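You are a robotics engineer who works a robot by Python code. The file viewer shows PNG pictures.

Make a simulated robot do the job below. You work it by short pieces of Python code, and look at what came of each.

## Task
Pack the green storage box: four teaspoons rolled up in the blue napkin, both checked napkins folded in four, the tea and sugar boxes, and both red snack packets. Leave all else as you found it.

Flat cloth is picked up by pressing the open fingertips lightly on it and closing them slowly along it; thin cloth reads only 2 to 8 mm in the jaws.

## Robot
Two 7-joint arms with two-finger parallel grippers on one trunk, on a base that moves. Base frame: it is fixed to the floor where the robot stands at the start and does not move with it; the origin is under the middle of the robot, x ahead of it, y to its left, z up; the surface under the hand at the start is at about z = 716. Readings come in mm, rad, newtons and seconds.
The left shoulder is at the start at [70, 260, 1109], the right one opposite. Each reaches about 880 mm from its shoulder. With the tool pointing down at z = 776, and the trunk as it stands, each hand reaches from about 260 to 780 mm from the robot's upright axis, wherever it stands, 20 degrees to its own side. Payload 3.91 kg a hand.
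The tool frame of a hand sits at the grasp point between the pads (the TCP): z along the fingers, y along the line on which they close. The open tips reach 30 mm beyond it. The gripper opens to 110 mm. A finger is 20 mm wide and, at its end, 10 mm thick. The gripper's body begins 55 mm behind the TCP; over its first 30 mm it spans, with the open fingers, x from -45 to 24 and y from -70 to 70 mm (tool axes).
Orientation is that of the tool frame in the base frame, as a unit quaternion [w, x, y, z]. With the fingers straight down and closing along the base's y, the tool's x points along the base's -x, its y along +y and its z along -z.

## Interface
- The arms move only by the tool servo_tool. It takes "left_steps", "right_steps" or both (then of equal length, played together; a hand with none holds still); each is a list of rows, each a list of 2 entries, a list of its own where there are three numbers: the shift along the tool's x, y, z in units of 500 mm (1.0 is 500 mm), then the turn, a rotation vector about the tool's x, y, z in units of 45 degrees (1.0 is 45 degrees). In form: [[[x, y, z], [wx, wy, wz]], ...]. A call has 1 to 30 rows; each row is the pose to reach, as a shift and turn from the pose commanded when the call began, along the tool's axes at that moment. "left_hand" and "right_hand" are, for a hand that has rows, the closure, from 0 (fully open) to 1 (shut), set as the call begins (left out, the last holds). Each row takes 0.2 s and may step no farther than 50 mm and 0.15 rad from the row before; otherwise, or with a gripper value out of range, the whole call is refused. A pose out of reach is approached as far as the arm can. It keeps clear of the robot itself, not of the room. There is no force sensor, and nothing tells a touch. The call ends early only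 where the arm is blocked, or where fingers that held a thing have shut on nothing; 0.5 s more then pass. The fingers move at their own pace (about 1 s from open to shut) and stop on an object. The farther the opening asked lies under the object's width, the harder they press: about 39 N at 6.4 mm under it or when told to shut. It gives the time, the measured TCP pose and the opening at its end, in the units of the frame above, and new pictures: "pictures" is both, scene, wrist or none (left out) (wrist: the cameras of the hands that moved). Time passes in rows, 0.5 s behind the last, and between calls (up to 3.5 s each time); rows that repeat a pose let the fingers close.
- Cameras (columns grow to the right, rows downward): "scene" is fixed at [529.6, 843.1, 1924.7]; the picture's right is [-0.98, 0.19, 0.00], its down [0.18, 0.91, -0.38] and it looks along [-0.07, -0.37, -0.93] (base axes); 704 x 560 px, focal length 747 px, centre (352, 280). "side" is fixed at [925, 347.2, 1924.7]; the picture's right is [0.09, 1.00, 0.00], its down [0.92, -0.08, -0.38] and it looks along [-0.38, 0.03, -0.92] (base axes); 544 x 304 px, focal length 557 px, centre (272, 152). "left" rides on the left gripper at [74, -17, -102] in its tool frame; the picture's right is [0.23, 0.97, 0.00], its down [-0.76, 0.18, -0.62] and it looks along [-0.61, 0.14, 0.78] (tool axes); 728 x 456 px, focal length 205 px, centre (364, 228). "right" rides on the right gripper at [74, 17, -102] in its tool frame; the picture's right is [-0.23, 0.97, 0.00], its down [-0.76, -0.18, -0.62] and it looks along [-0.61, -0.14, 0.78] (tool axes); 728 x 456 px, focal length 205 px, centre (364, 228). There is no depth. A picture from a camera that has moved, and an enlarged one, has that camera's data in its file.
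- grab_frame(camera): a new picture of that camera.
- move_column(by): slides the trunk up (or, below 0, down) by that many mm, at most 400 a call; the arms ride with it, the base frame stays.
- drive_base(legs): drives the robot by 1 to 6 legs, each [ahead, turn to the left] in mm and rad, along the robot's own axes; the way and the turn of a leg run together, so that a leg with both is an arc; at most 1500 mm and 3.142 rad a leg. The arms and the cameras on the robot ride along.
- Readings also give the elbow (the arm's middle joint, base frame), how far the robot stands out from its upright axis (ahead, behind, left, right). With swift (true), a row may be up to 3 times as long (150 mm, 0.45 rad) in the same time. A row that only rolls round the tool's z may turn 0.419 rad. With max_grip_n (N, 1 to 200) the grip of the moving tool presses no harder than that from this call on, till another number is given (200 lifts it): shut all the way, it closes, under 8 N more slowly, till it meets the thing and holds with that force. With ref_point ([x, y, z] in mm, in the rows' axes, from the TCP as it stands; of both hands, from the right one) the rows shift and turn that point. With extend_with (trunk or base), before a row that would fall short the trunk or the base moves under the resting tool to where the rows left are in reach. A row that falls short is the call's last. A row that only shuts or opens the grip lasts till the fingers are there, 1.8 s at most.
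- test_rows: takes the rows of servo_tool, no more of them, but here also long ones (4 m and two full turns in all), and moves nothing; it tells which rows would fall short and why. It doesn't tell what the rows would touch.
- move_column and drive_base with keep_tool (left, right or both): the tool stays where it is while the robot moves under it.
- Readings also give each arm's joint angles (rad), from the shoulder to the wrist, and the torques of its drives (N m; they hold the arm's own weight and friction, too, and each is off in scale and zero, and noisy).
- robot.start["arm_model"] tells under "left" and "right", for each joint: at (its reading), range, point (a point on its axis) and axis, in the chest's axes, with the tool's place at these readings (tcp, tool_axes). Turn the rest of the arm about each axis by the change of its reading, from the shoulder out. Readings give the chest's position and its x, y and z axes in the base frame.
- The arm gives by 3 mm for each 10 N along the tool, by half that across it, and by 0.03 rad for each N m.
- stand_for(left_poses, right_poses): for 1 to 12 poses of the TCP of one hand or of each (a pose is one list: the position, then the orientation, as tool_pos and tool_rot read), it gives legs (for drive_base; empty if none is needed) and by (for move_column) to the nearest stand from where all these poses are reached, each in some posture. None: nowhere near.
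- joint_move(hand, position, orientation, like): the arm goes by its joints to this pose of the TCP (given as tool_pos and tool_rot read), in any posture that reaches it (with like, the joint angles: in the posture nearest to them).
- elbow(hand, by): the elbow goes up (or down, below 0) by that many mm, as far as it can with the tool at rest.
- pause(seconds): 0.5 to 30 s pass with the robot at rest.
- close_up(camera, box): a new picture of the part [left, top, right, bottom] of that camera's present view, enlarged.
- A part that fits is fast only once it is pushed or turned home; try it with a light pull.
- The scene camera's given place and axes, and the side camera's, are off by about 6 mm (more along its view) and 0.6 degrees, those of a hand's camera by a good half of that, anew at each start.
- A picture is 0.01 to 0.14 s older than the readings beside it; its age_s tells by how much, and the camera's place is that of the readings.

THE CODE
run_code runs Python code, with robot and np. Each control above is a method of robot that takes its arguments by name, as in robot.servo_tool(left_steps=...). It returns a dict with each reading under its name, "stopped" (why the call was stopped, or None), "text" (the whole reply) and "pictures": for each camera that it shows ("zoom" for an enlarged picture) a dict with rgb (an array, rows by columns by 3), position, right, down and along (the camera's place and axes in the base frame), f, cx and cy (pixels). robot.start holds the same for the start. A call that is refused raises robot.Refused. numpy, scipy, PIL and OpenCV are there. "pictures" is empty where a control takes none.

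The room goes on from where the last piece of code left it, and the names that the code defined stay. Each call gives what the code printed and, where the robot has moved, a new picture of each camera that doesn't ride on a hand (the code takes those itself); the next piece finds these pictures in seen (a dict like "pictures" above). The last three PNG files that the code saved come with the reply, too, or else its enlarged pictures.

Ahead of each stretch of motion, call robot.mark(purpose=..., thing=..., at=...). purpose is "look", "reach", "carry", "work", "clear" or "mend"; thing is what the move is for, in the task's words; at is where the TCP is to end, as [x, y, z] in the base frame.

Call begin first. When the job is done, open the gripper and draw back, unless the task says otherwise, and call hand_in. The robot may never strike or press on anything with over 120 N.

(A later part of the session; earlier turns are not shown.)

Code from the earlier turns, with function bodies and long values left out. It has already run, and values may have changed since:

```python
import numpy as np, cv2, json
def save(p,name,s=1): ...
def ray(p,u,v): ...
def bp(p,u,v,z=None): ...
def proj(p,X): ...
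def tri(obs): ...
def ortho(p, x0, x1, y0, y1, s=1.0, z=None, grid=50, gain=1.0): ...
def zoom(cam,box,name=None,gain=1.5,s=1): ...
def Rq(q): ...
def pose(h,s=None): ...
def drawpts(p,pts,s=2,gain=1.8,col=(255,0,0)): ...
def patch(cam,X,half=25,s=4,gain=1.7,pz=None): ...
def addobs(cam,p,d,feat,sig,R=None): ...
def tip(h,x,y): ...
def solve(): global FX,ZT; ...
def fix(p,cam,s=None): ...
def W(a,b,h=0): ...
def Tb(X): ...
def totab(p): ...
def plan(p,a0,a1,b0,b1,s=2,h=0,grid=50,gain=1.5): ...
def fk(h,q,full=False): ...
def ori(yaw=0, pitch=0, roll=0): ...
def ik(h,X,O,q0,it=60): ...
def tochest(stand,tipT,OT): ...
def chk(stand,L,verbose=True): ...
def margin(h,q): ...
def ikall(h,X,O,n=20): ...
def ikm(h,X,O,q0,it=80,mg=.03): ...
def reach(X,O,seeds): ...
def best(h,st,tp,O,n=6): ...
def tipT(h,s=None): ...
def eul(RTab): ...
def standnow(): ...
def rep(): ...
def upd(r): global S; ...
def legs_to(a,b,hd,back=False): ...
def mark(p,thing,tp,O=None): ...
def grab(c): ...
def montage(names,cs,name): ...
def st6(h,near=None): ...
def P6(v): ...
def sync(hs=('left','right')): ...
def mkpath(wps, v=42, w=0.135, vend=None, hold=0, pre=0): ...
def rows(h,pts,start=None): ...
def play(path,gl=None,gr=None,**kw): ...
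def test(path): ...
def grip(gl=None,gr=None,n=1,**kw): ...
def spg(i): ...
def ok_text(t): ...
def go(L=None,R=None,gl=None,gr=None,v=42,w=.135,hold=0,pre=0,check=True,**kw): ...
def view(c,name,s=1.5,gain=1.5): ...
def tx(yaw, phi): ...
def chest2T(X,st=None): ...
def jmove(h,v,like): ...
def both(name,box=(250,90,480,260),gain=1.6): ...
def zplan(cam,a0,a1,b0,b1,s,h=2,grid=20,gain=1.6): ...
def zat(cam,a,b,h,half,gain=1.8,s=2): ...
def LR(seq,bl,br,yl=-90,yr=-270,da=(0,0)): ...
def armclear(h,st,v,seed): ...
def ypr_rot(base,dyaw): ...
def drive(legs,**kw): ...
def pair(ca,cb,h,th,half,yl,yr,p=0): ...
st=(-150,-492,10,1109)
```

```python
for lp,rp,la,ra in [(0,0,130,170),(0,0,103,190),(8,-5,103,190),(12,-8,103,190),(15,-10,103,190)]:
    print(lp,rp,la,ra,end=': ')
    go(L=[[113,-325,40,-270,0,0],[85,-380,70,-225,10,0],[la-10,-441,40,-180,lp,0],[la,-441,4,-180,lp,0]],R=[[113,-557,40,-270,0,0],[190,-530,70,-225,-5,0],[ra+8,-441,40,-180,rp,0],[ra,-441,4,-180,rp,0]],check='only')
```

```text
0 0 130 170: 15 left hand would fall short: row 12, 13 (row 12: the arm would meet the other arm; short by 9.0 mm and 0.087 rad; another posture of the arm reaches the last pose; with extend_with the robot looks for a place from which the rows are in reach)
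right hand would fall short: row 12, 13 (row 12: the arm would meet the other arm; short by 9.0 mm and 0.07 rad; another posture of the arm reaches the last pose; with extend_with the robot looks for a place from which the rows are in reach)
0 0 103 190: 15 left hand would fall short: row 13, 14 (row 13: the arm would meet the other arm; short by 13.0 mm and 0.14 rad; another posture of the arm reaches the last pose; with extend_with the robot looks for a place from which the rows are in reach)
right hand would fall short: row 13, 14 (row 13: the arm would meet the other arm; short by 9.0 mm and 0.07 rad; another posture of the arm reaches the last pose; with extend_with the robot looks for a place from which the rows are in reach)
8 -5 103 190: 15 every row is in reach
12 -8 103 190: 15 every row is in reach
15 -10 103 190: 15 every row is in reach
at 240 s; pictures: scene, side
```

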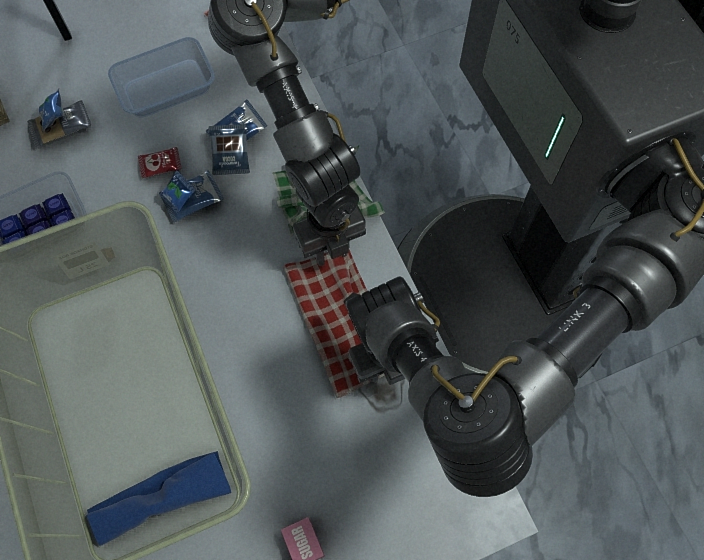

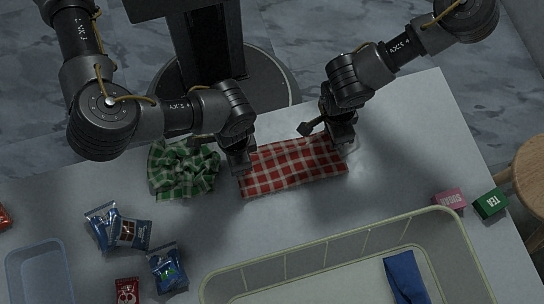

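```python
mark('reach','red checked napkin',(145,-441,3))
go(L=[[113,-325,22,-270,0,0],[108,-328,45,-262,2,0],[85,-385,65,-222,12,0],[90,-441,40,-180,20,0]],R=[[113,-556,22,-270,0,0],[125,-553,45,-262,-1,0],[195,-520,65,-222,-6,0],[198,-441,40,-180,-12,0]],v=40); rep()
save(zplan('side',60,280,-600,-280,3.5,h=4,gain=2.),'c.png'); save(zplan('scene',60,280,-600,-280,3.5,h=4,gain=2.),'a.png'); both('w.png',(100,20,630,350),1.8)
```

```text
t 242.8 stopped None stand [-3.1180e+02 -5.2110e+02  1.0000e-01  1.1095e+03]
  left tip [  89.4 -441.3   40.6] ypr [-179.9   19.9    0.2] gap 32.0 cmd-meas [ 0.5  0.4 -0.6] q [ 1.76 -0.06 -2.13  2.28 -1.24 -0.47  0.74]
  right tip [ 197.7 -439.2   40.6] ypr [-179.8  -11.9   -0.2] gap 32.2 cmd-meas [ 0.4 -1.9 -0.7] q [ 1.7  -0.38 -2.25  0.97 -1.03  0.7  -0.13]
at 243 s; pictures: scene, side, c.png, a.png, w.png
```

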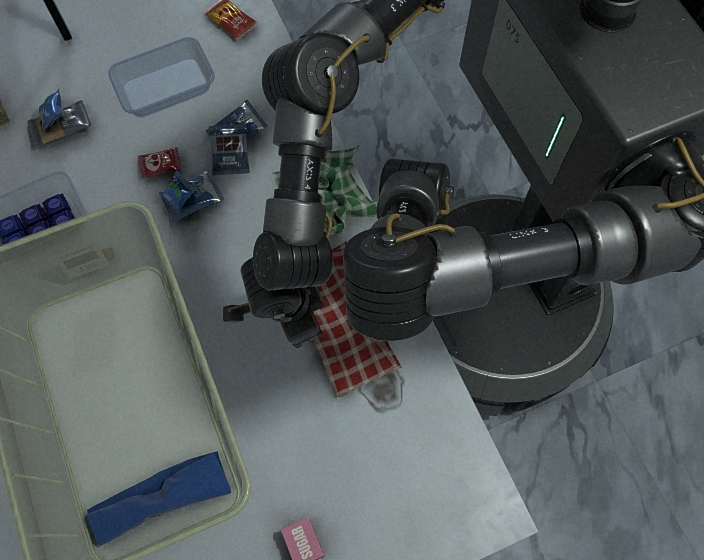

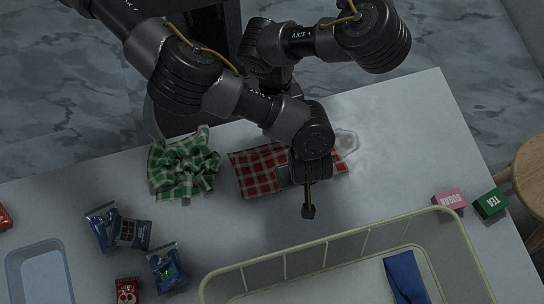

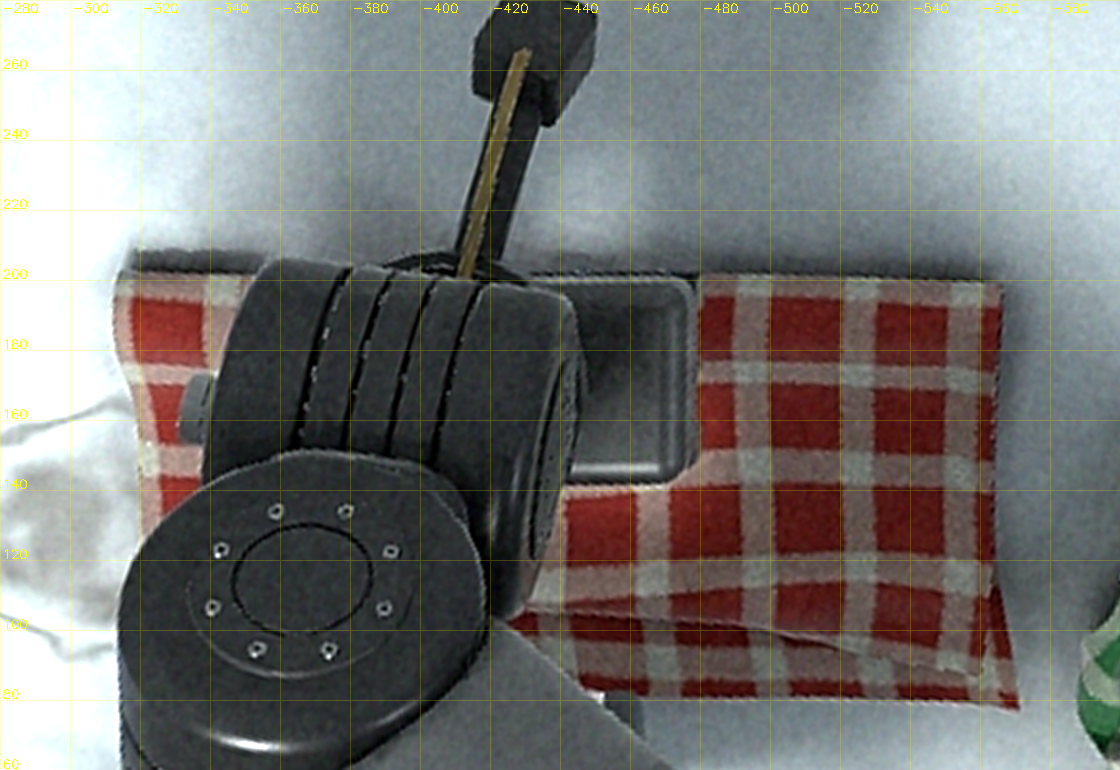

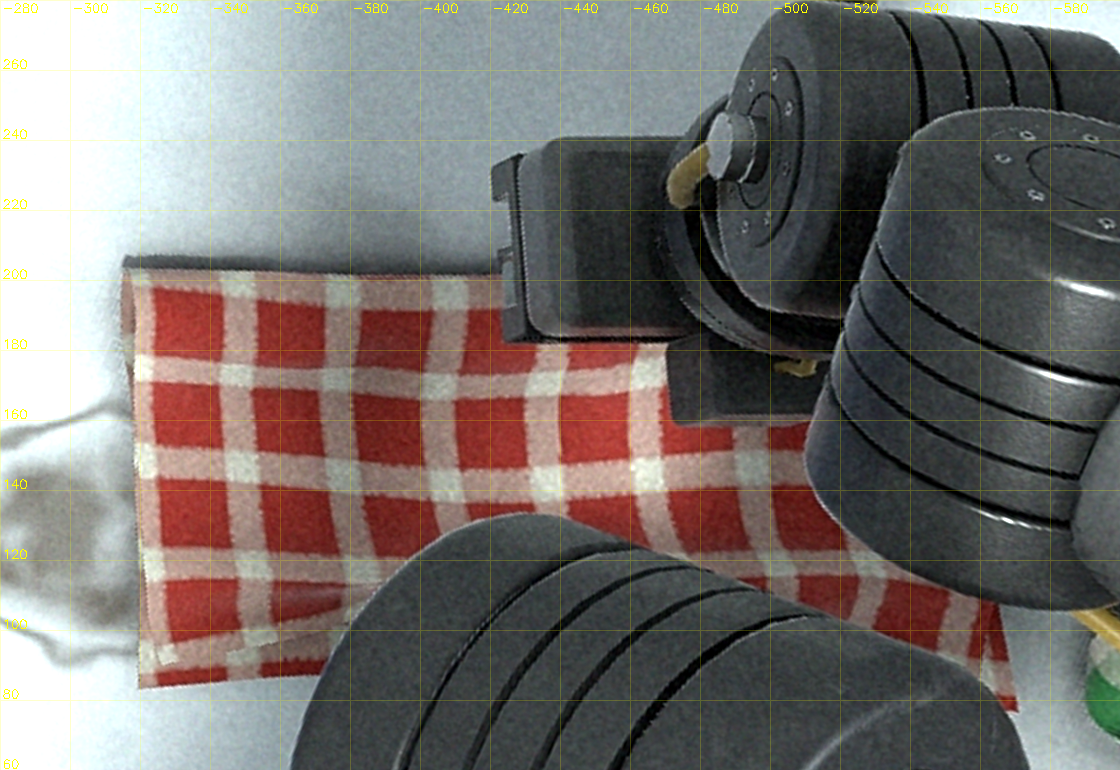

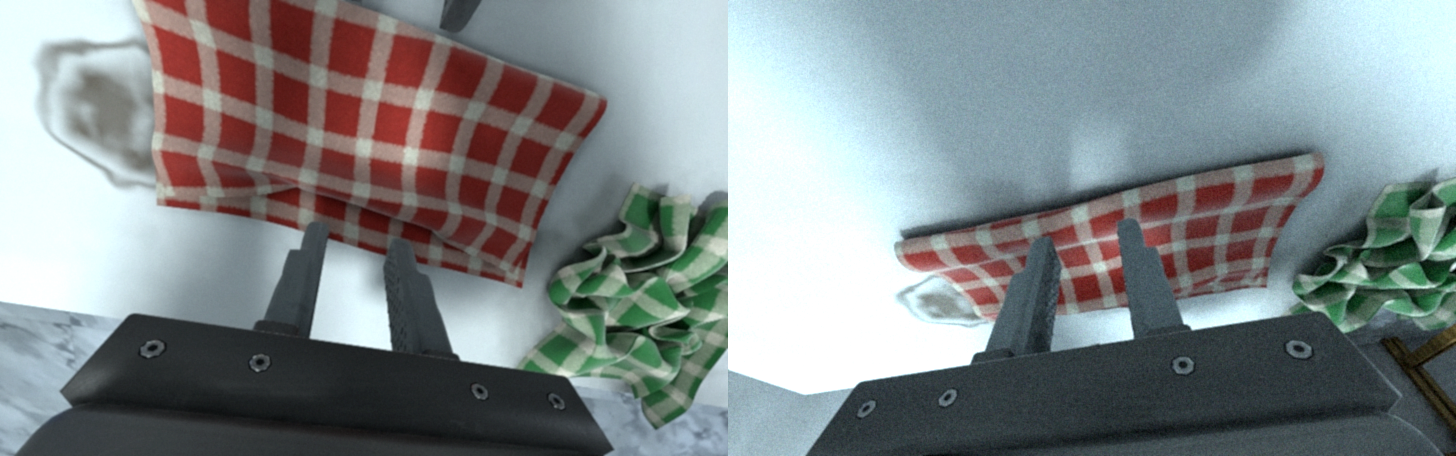

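```python
go(L=[[98,-442,15,-180,20,0],[101,-442,8,-180,20,0],[101,-442,2.4,-180,20,0]],R=[[192,-442.5,15,-180,-12,0],[190,-442.5,8,-180,-12,0],[190,-442.5,2.1,-180,-12,0]],gl=42,gr=42,v=[18,8,4]); rep()
both('w0.png',(200,40,530,240),1.8)
mark('work','red checked napkin',(145,-441,130))
grip(0,0,max_grip_n=7.5); rep(); both('w.png',(200,20,530,240),1.8)
```

```text
t 244.1 stopped None stand [-3.1270e+02 -5.2130e+02  1.0000e-01  1.1089e+03]
  left tip [ 100.5 -441.9    5.4] ypr [-179.9   20.2    0.2] gap 42.0 cmd-meas [ 0.6  0.  -3. ] q [ 1.68 -0.04 -2.19  2.19 -1.19 -0.54  0.63]
  right tip [ 189.7 -441.5    4.1] ypr [-1.798e+02 -1.180e+01 -1.000e-01] gap 42.1 cmd-meas [ 0.4 -1.1 -2.1] q [ 1.61 -0.38 -2.22  0.94 -1.06  0.61 -0.17]
t 247.7 stopped None stand [-3.1280e+02 -5.2130e+02  1.0000e-01  1.1086e+03]
  left tip [ 100.2 -442.3    5.6] ypr [179.9  20.4  -0.2] gap 2.2 cmd-meas [ 1.   0.2 -3.1] q [ 1.68 -0.04 -2.19  2.19 -1.19 -0.55  0.63]
  right tip [ 189.2 -441.3    4.1] ypr [180.  -11.6   0. ] gap 2.2 cmd-meas [ 1.  -1.2 -2.1] q [ 1.61 -0.37 -2.22  0.95 -1.06  0.6  -0.16]
at 248 s; pictures: scene, side, w0.png, w.png
```

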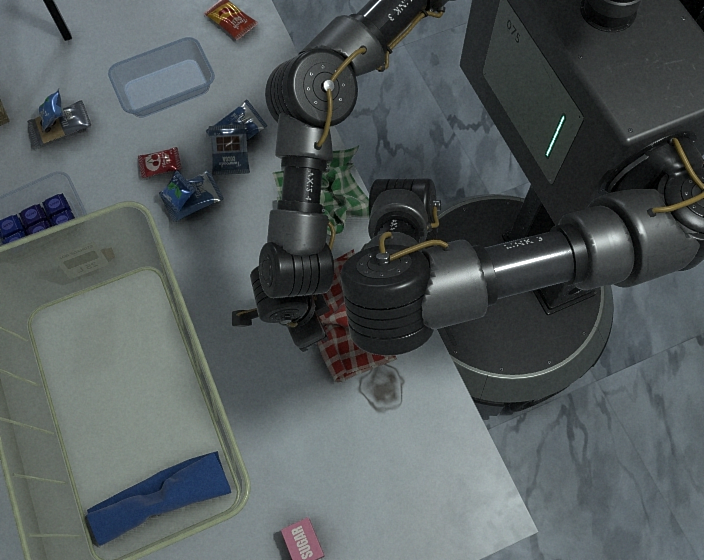

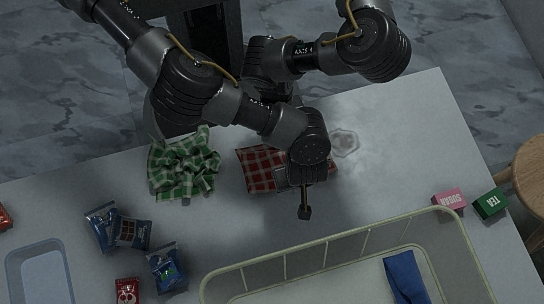

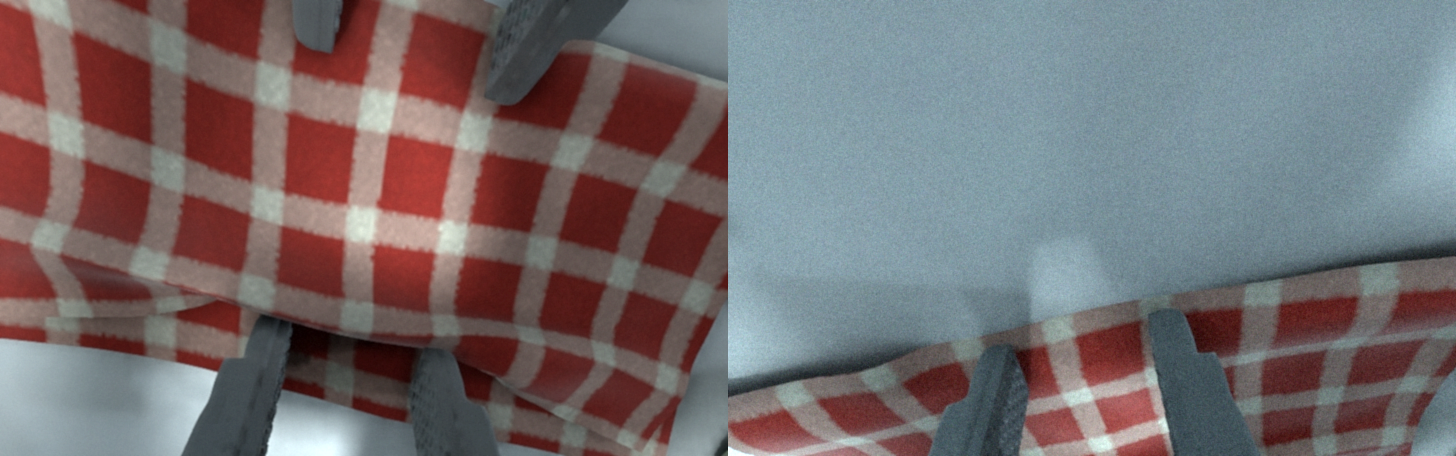

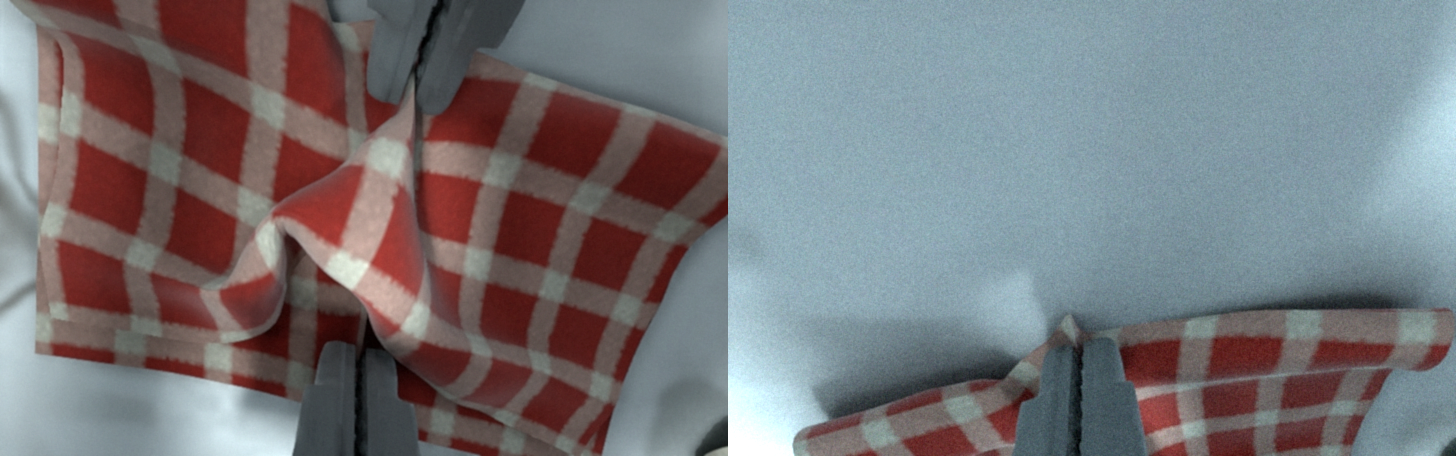

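```python
view('left','l.png',1.6,1.6); view('right','r.png',1.6,1.6)
save(zat('scene',145,-442,10,160,1.6,1.5),'s.png')
```

```text
at 248 s; pictures: l.png, r.png, s.png
```

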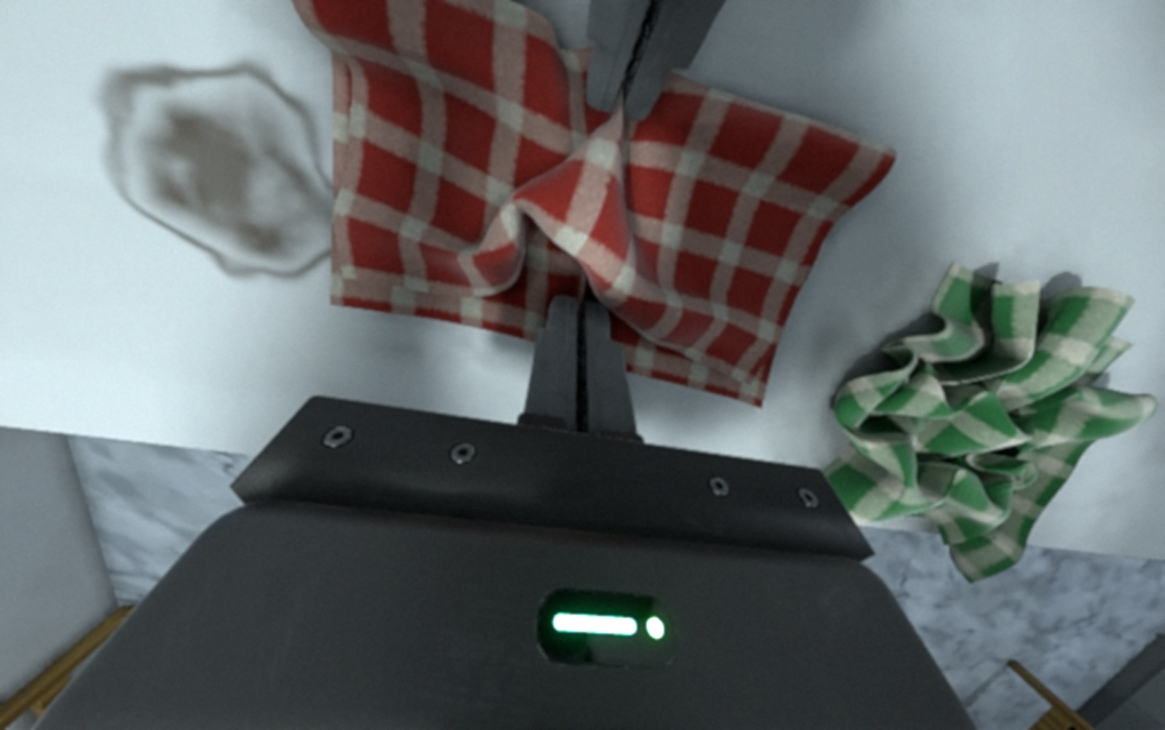

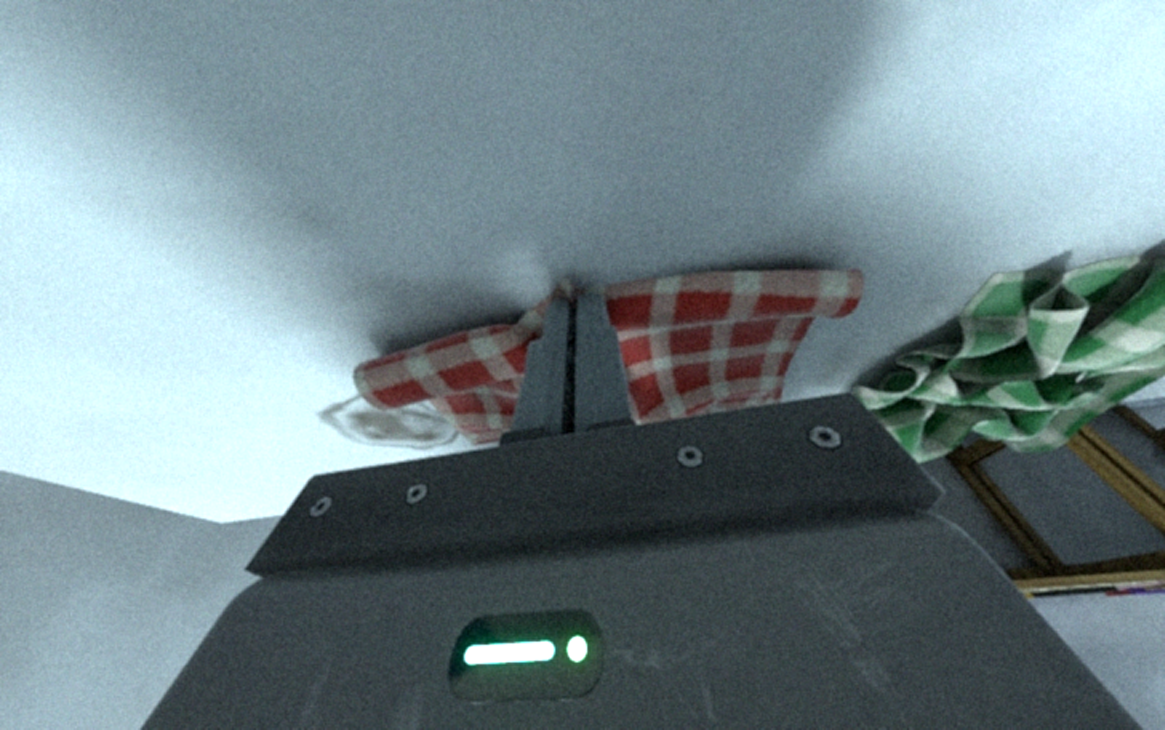

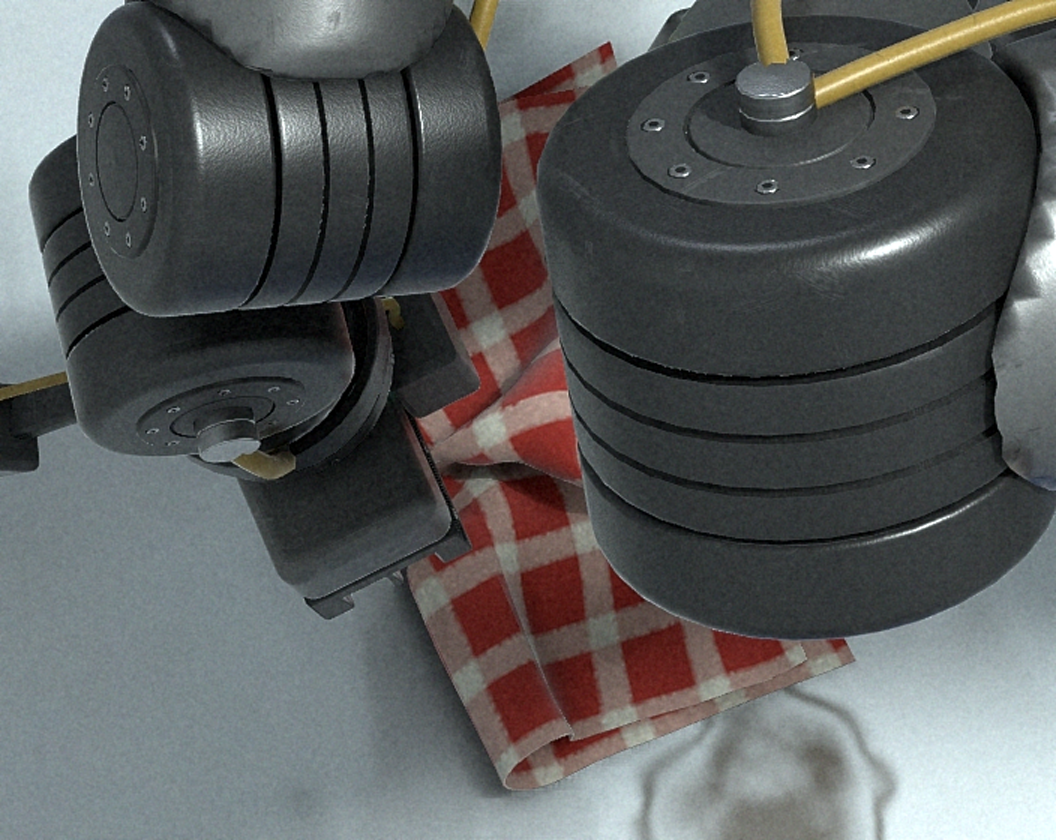

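```python
mark('work','red checked napkin',(101,-442,135))
go(L=[[101,-442,12,-180,20,0],[101,-442,60,-180,20,0],[101,-442,135,-180,20,0]],R=[[190,-442.5,12,-180,-12,0],[190,-442.5,60,-180,-12,0],[190,-442.5,135,-180,-12,0]],gl=0,gr=0,v=[6,16,22],max_grip_n=15)
rep()
view('left','l.png',1.6,1.6); view('right','r.png',1.6,1.6)
save(zat('scene',145,-442,80,160,1.6,1.2),'s.png')
```

```text
t 250.2 stopped None stand [-3.1150e+02 -5.2100e+02  1.0000e-01  1.1088e+03]
  left tip [ 100.7 -441.8  135.3] ypr [-179.9   20.2   -0.2] gap 2.2 cmd-meas [ 0.4 -0.3 -0.2] q [ 2.01  0.03 -1.98  2.37 -1.22 -0.23  0.71]
  right tip [ 189.5 -441.2  134.8] ypr [ 1.80e+02 -1.18e+01 -1.00e-01] gap 1.9 cmd-meas [ 0.7 -1.3  0.1] q [ 1.87 -0.32 -2.06  1.09 -1.2   0.72 -0.15]
at 252 s; pictures: scene, side, l.png, r.png, s.png
```

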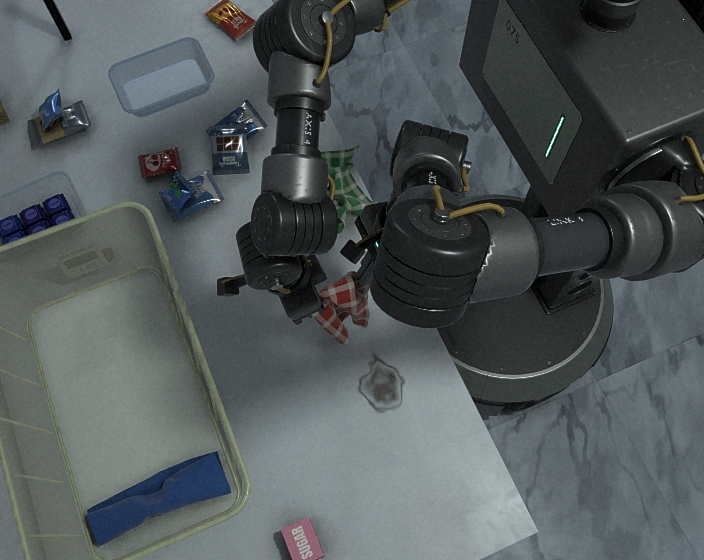

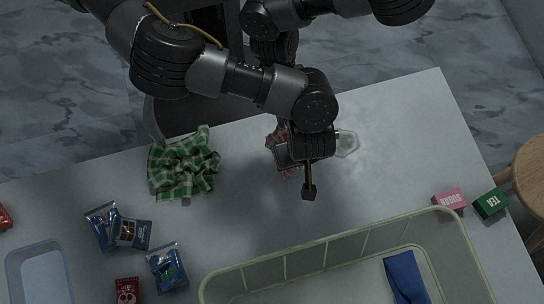

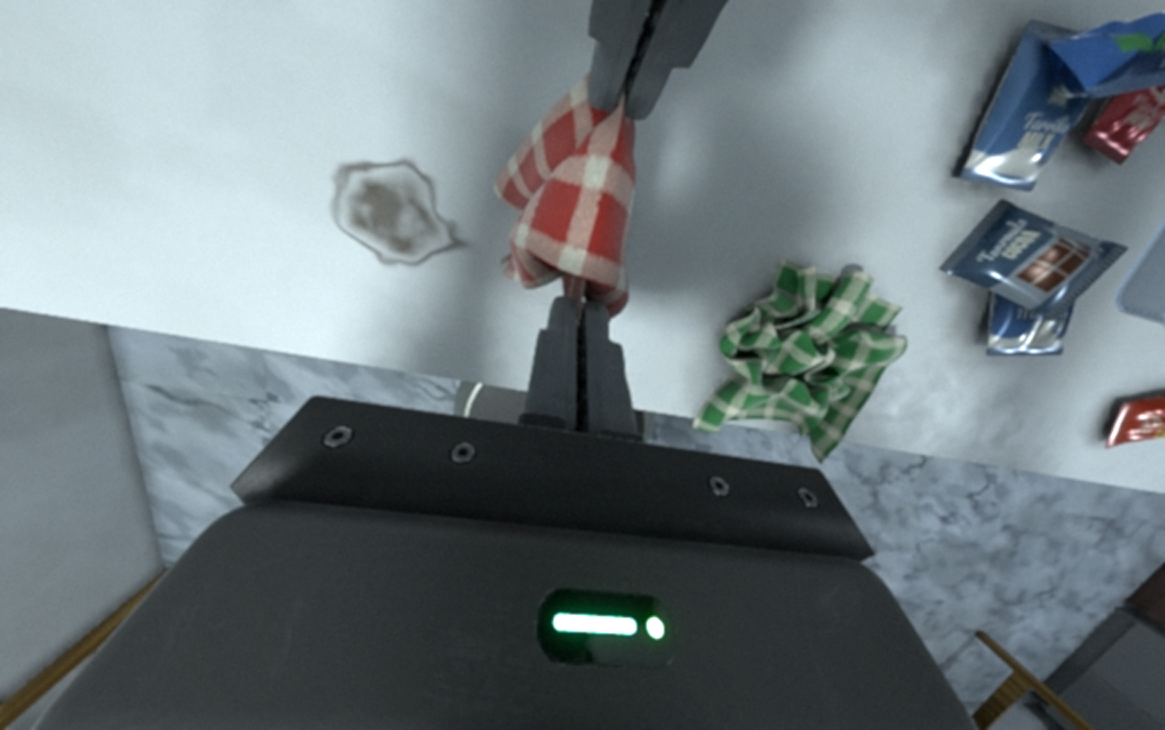

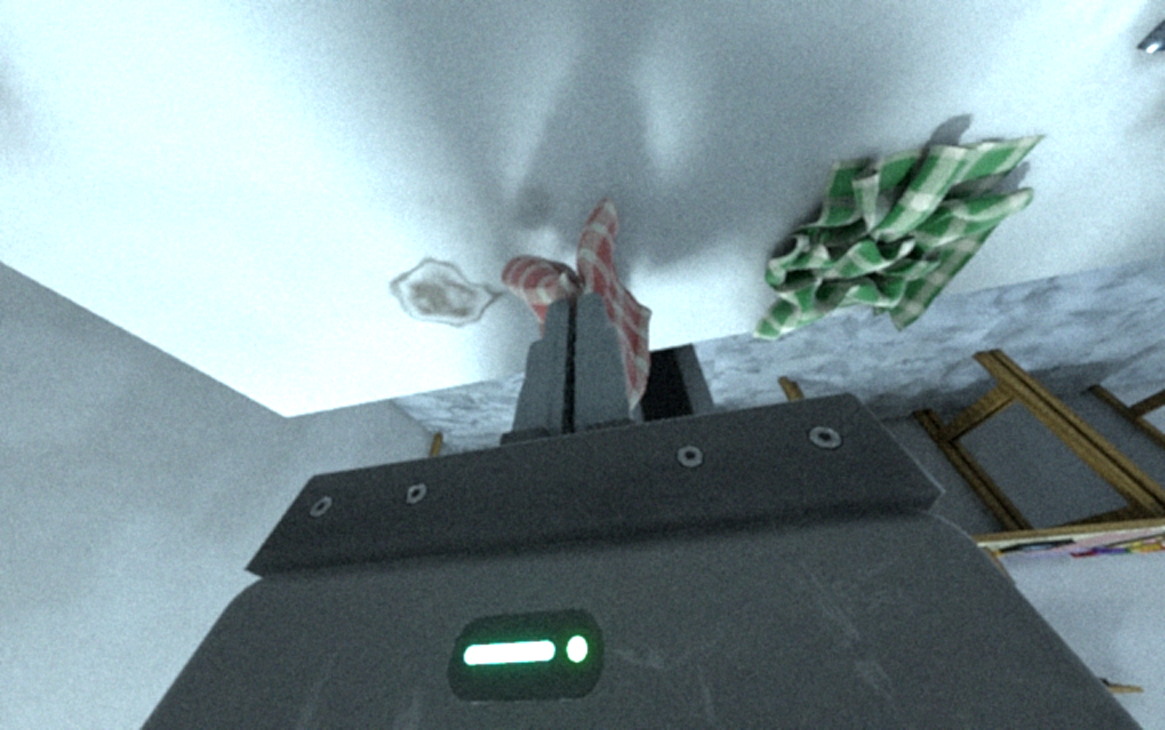

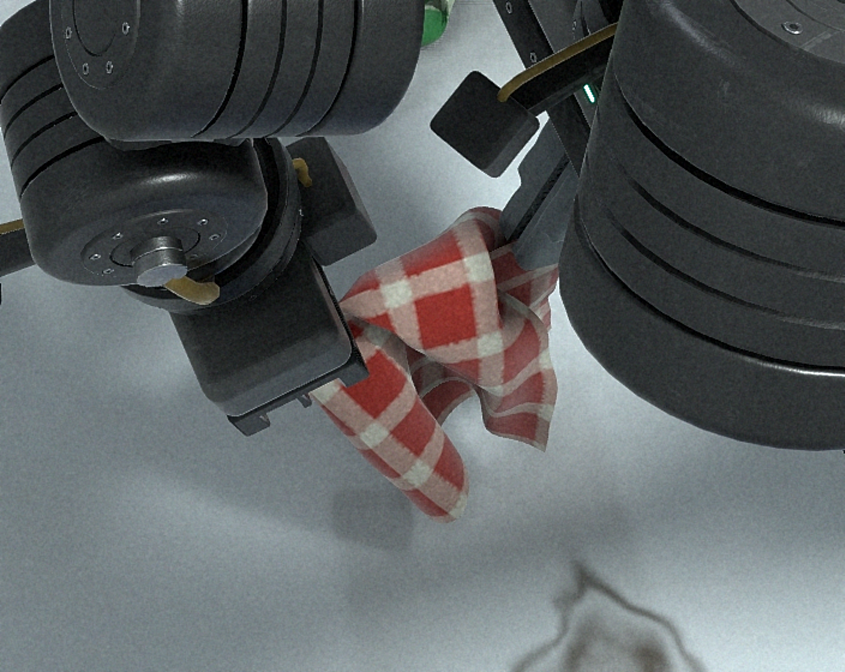

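```python
both('b.png',(270,20,470,260),1.6)
save(zat('side',145,-442,80,140,1.8,1.6),'s.png')
save(zat('scene',145,-430,80,110,1.8,1.6),'s2.png')
```

```text
at 252 s; pictures: b.png, s.png, s2.png
```

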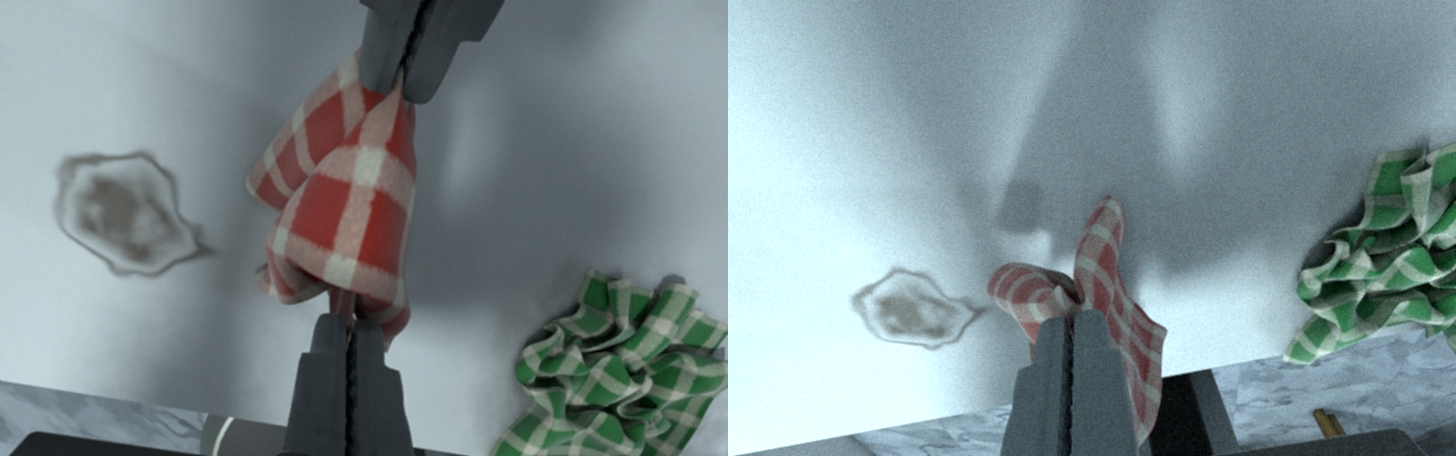

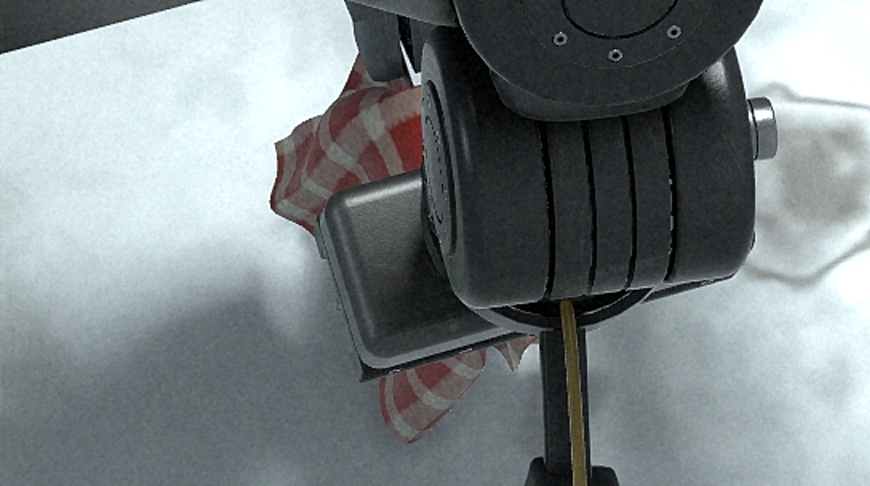

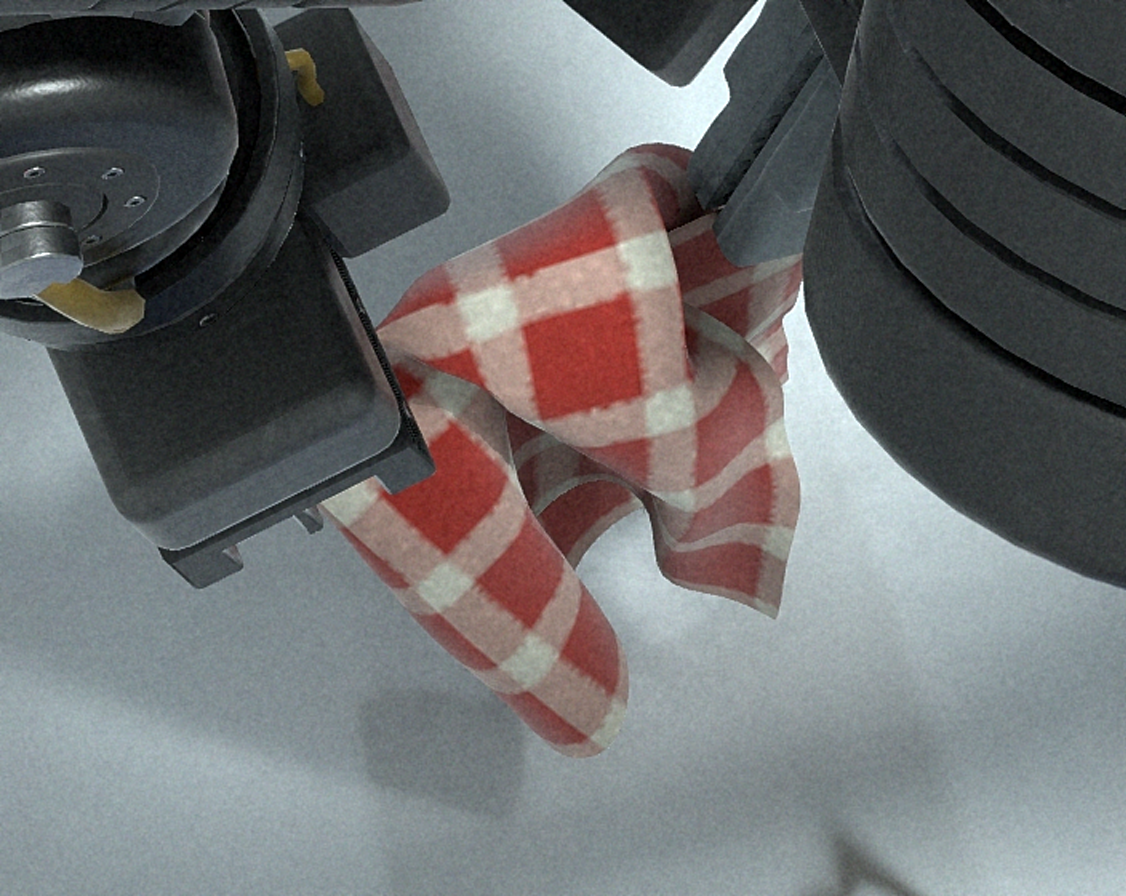

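```python
mark('carry','red checked napkin',(101,-442,200))
go(L=[[101,-442,200,-180,20,0]],R=[[198,-442.5,200,-180,-12,0]],v=22)
rep()
both('b.png',(270,20,470,260),1.6)
save(zat('side',145,-442,150,140,1.8,1.6),'s.png')
save(zat('scene',145,-430,150,110,1.8,1.6),'s2.png')
```

```text
t 253.6 stopped None stand [-3.1160e+02 -5.2120e+02  1.0000e-01  1.1088e+03]
  left tip [ 102.1 -441.5  201.2] ypr [-1.799e+02  2.050e+01 -1.000e-01] gap 2.2 cmd-meas [-0.8 -0.6 -1.1] q [ 2.15  0.09 -1.86  2.38 -1.22 -0.04  0.68]
  right tip [ 195.6 -440.9  200. ] ypr [-1.799e+02 -1.230e+01  1.000e-01] gap 1.9 cmd-meas [ 2.2 -1.5  0. ] q [ 1.99 -0.35 -2.08  1.02 -1.26  0.89 -0.22]
at 255 s; pictures: scene, side, b.png, s.png, s2.png
```

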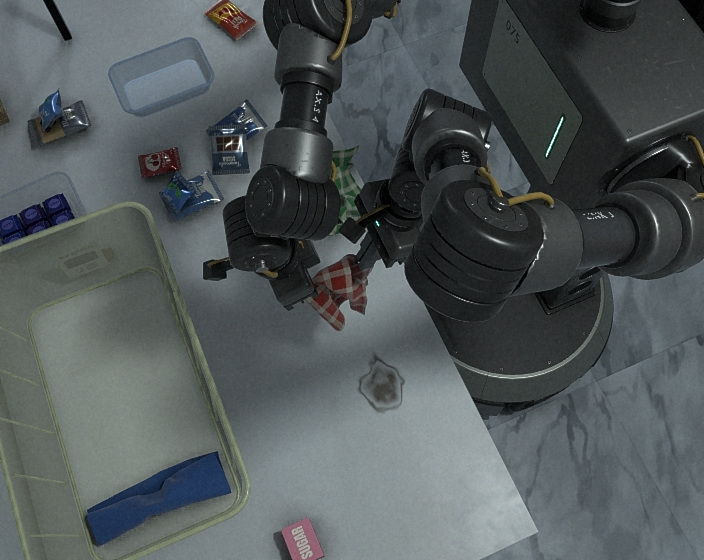

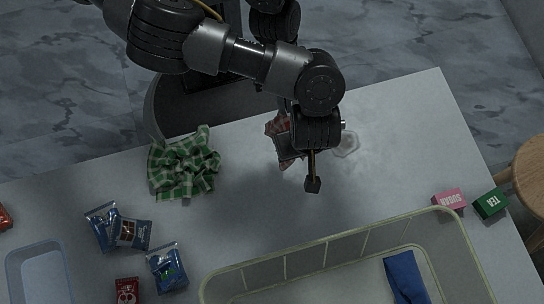

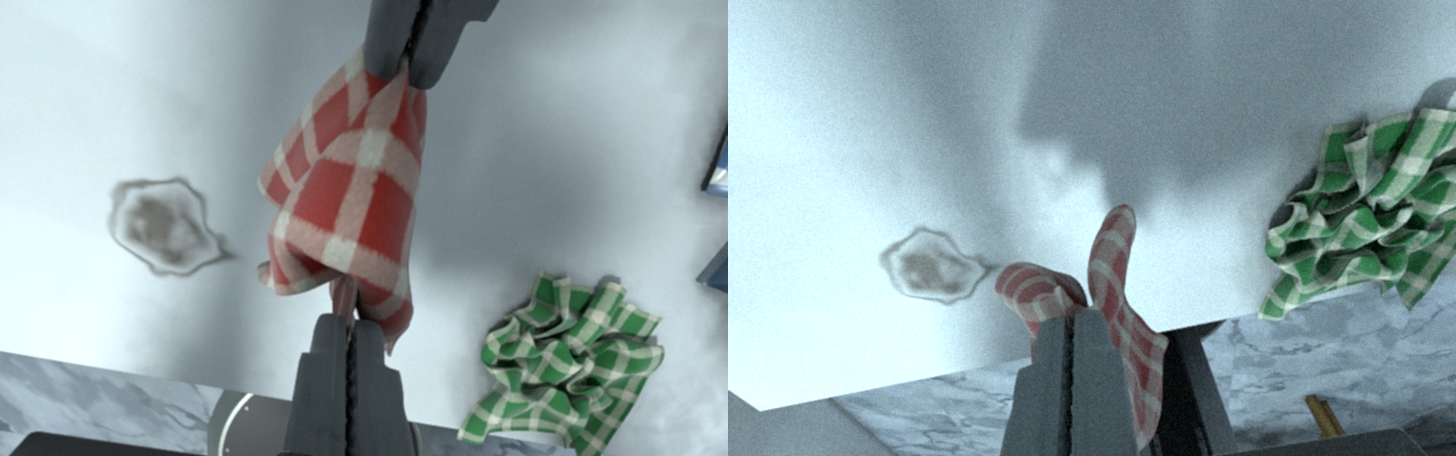

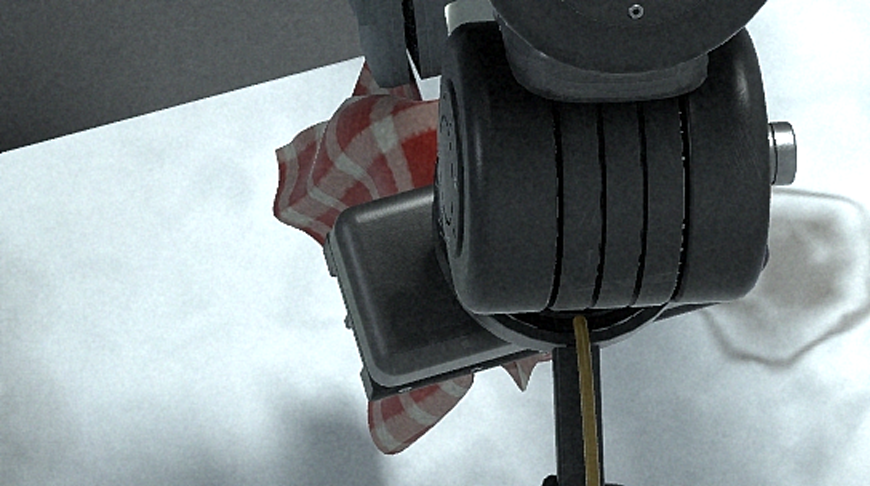

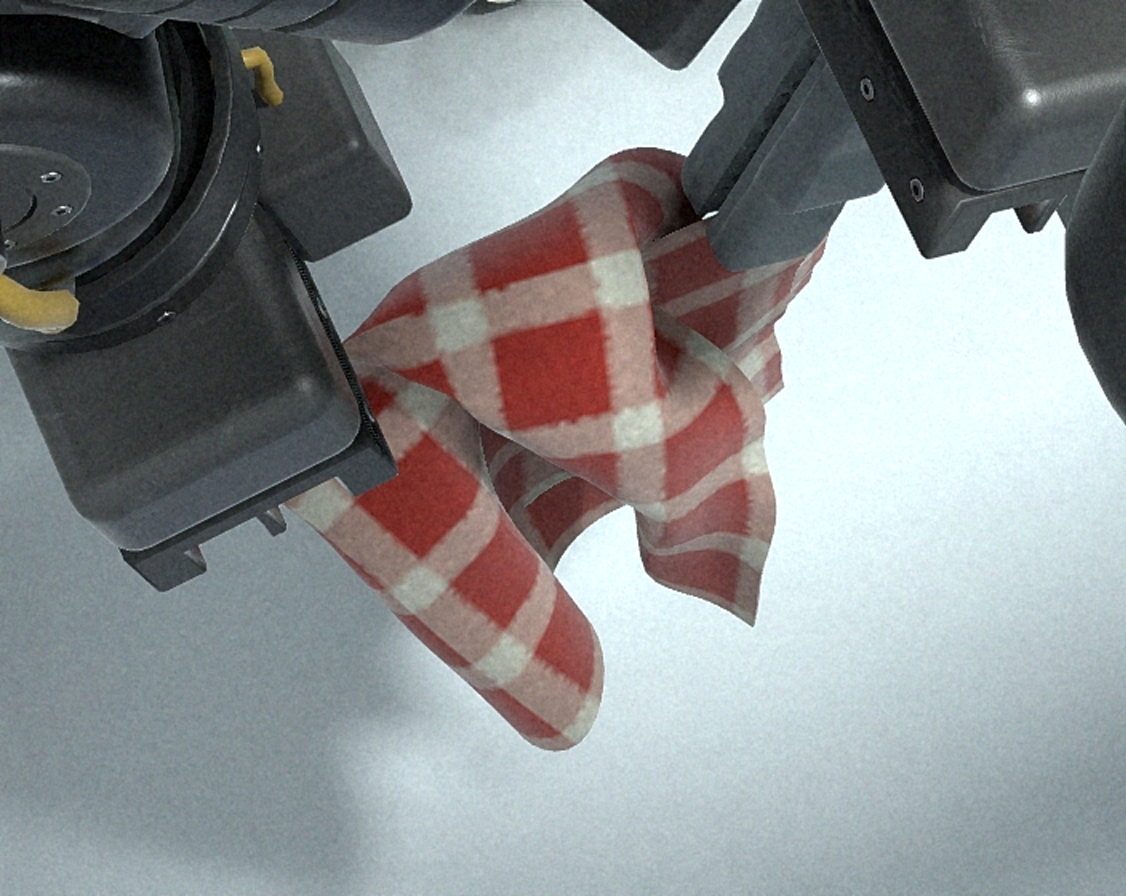

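```python
Ls=[];Rs=[]
for t in np.linspace(0,1,7)[1:]:
    th=-90*t; c=np.array([149.5,-442,200])*(1-t)+np.array([310,-420,310])*t
    d=np.array([np.cos(np.radians(th)),np.sin(np.radians(th)),0])*(48.5-2*t)
    Ls.append([*(c-d),*ypr_rot([-180,20,0],th)]); Rs.append([*(c+d),*ypr_rot([-180,-12,0],th)])
print(np.round(Ls,1));print(np.round(Rs,1))
go(L=Ls,R=Rs,check='only')
```

```text
[[ 129.7 -425.9  218.3 -195.9   19.3   -5.4]
 [ 161.6 -410.8  236.7 -211.6   17.2  -10.3]
 [ 196.2 -397.4  255.  -226.8   14.   -14.4]
 [ 232.9 -386.5  273.3 -241.5    9.8  -17.5]
 [ 271.1 -378.4  291.7 -255.9    5.1  -19.4]
 [ 310.  -373.5  310.  -270.    -0.   -20. ]]
[[ 222.8 -450.8  218.3 -195.3  -11.6    3.1]
 [ 244.4 -458.6  236.7 -210.6  -10.4    6.1]
 [ 263.3 -464.6  255.  -225.6   -8.5    8.5]
 [ 280.1 -468.2  273.3 -240.5   -6.    10.4]
 [ 295.4 -468.9  291.7 -255.3   -3.1   11.6]
 [ 310.  -466.5  310.  -270.    -0.    12. ]]
13 every row is in reach
at 255 s; pictures: scene, side
```

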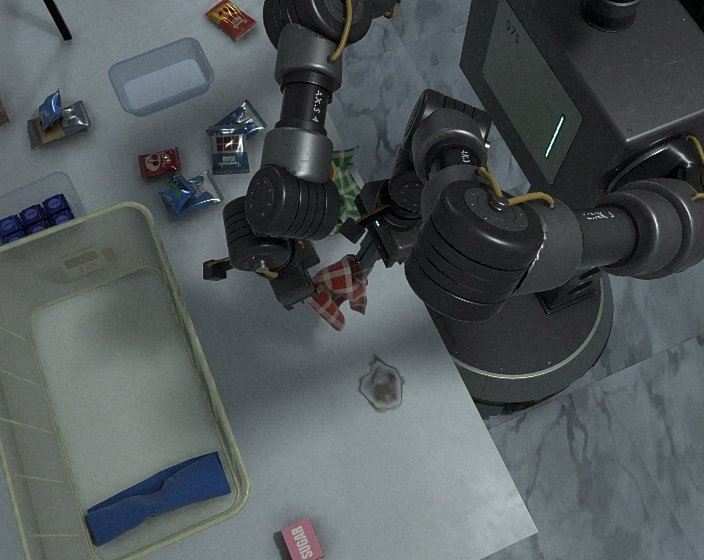

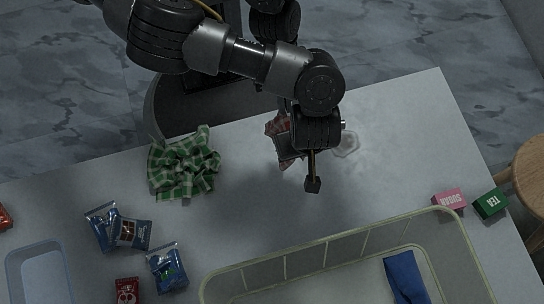

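```python
Ls=[];Rs=[]
for t in np.linspace(0,1,7)[1:]:
    th=-90*t; c=np.array([149.5,-442,200])*(1-t)+np.array([310,-420,310])*t
    d=np.array([np.cos(np.radians(th)),np.sin(np.radians(th)),0])*(47-1*t)
    Ls.append([*(c-d),*ypr_rot([-180,20,0],th)]); Rs.append([*(c+d),*ypr_rot([-180,-12,0],th)])
mark('carry','red checked napkin',(310,-374,310))
go(L=Ls,R=Rs,v=30,w=.11)
rep()
both('b.png',(250,20,480,260),1.6)
save(zat('side',310,-420,260,140,1.8,1.6),'s.png')
save(zat('scene',310,-420,260,120,1.8,1.4),'s2.png')
```

```text
t 258.6 stopped None stand [-3.1160e+02 -5.2120e+02  1.0000e-01  1.1088e+03]
  left tip [ 310.  -374.   310.8] ypr [ 90.   -0.2 -20.2] gap 2.0 cmd-meas [-0.1 -0.1 -0.8] q [ 2.15  0.33 -2.1   1.26 -1.06  0.83 -2.06]
  right tip [ 309.9 -464.6  310.9] ypr [90.   0.  12.2] gap 1.9 cmd-meas [ 0.1 -1.3 -0.9] q [ 2.11 -0.29 -2.22  0.73 -1.14  1.04  1.16]
at 259 s; pictures: scene, side, b.png, s.png, s2.png
```

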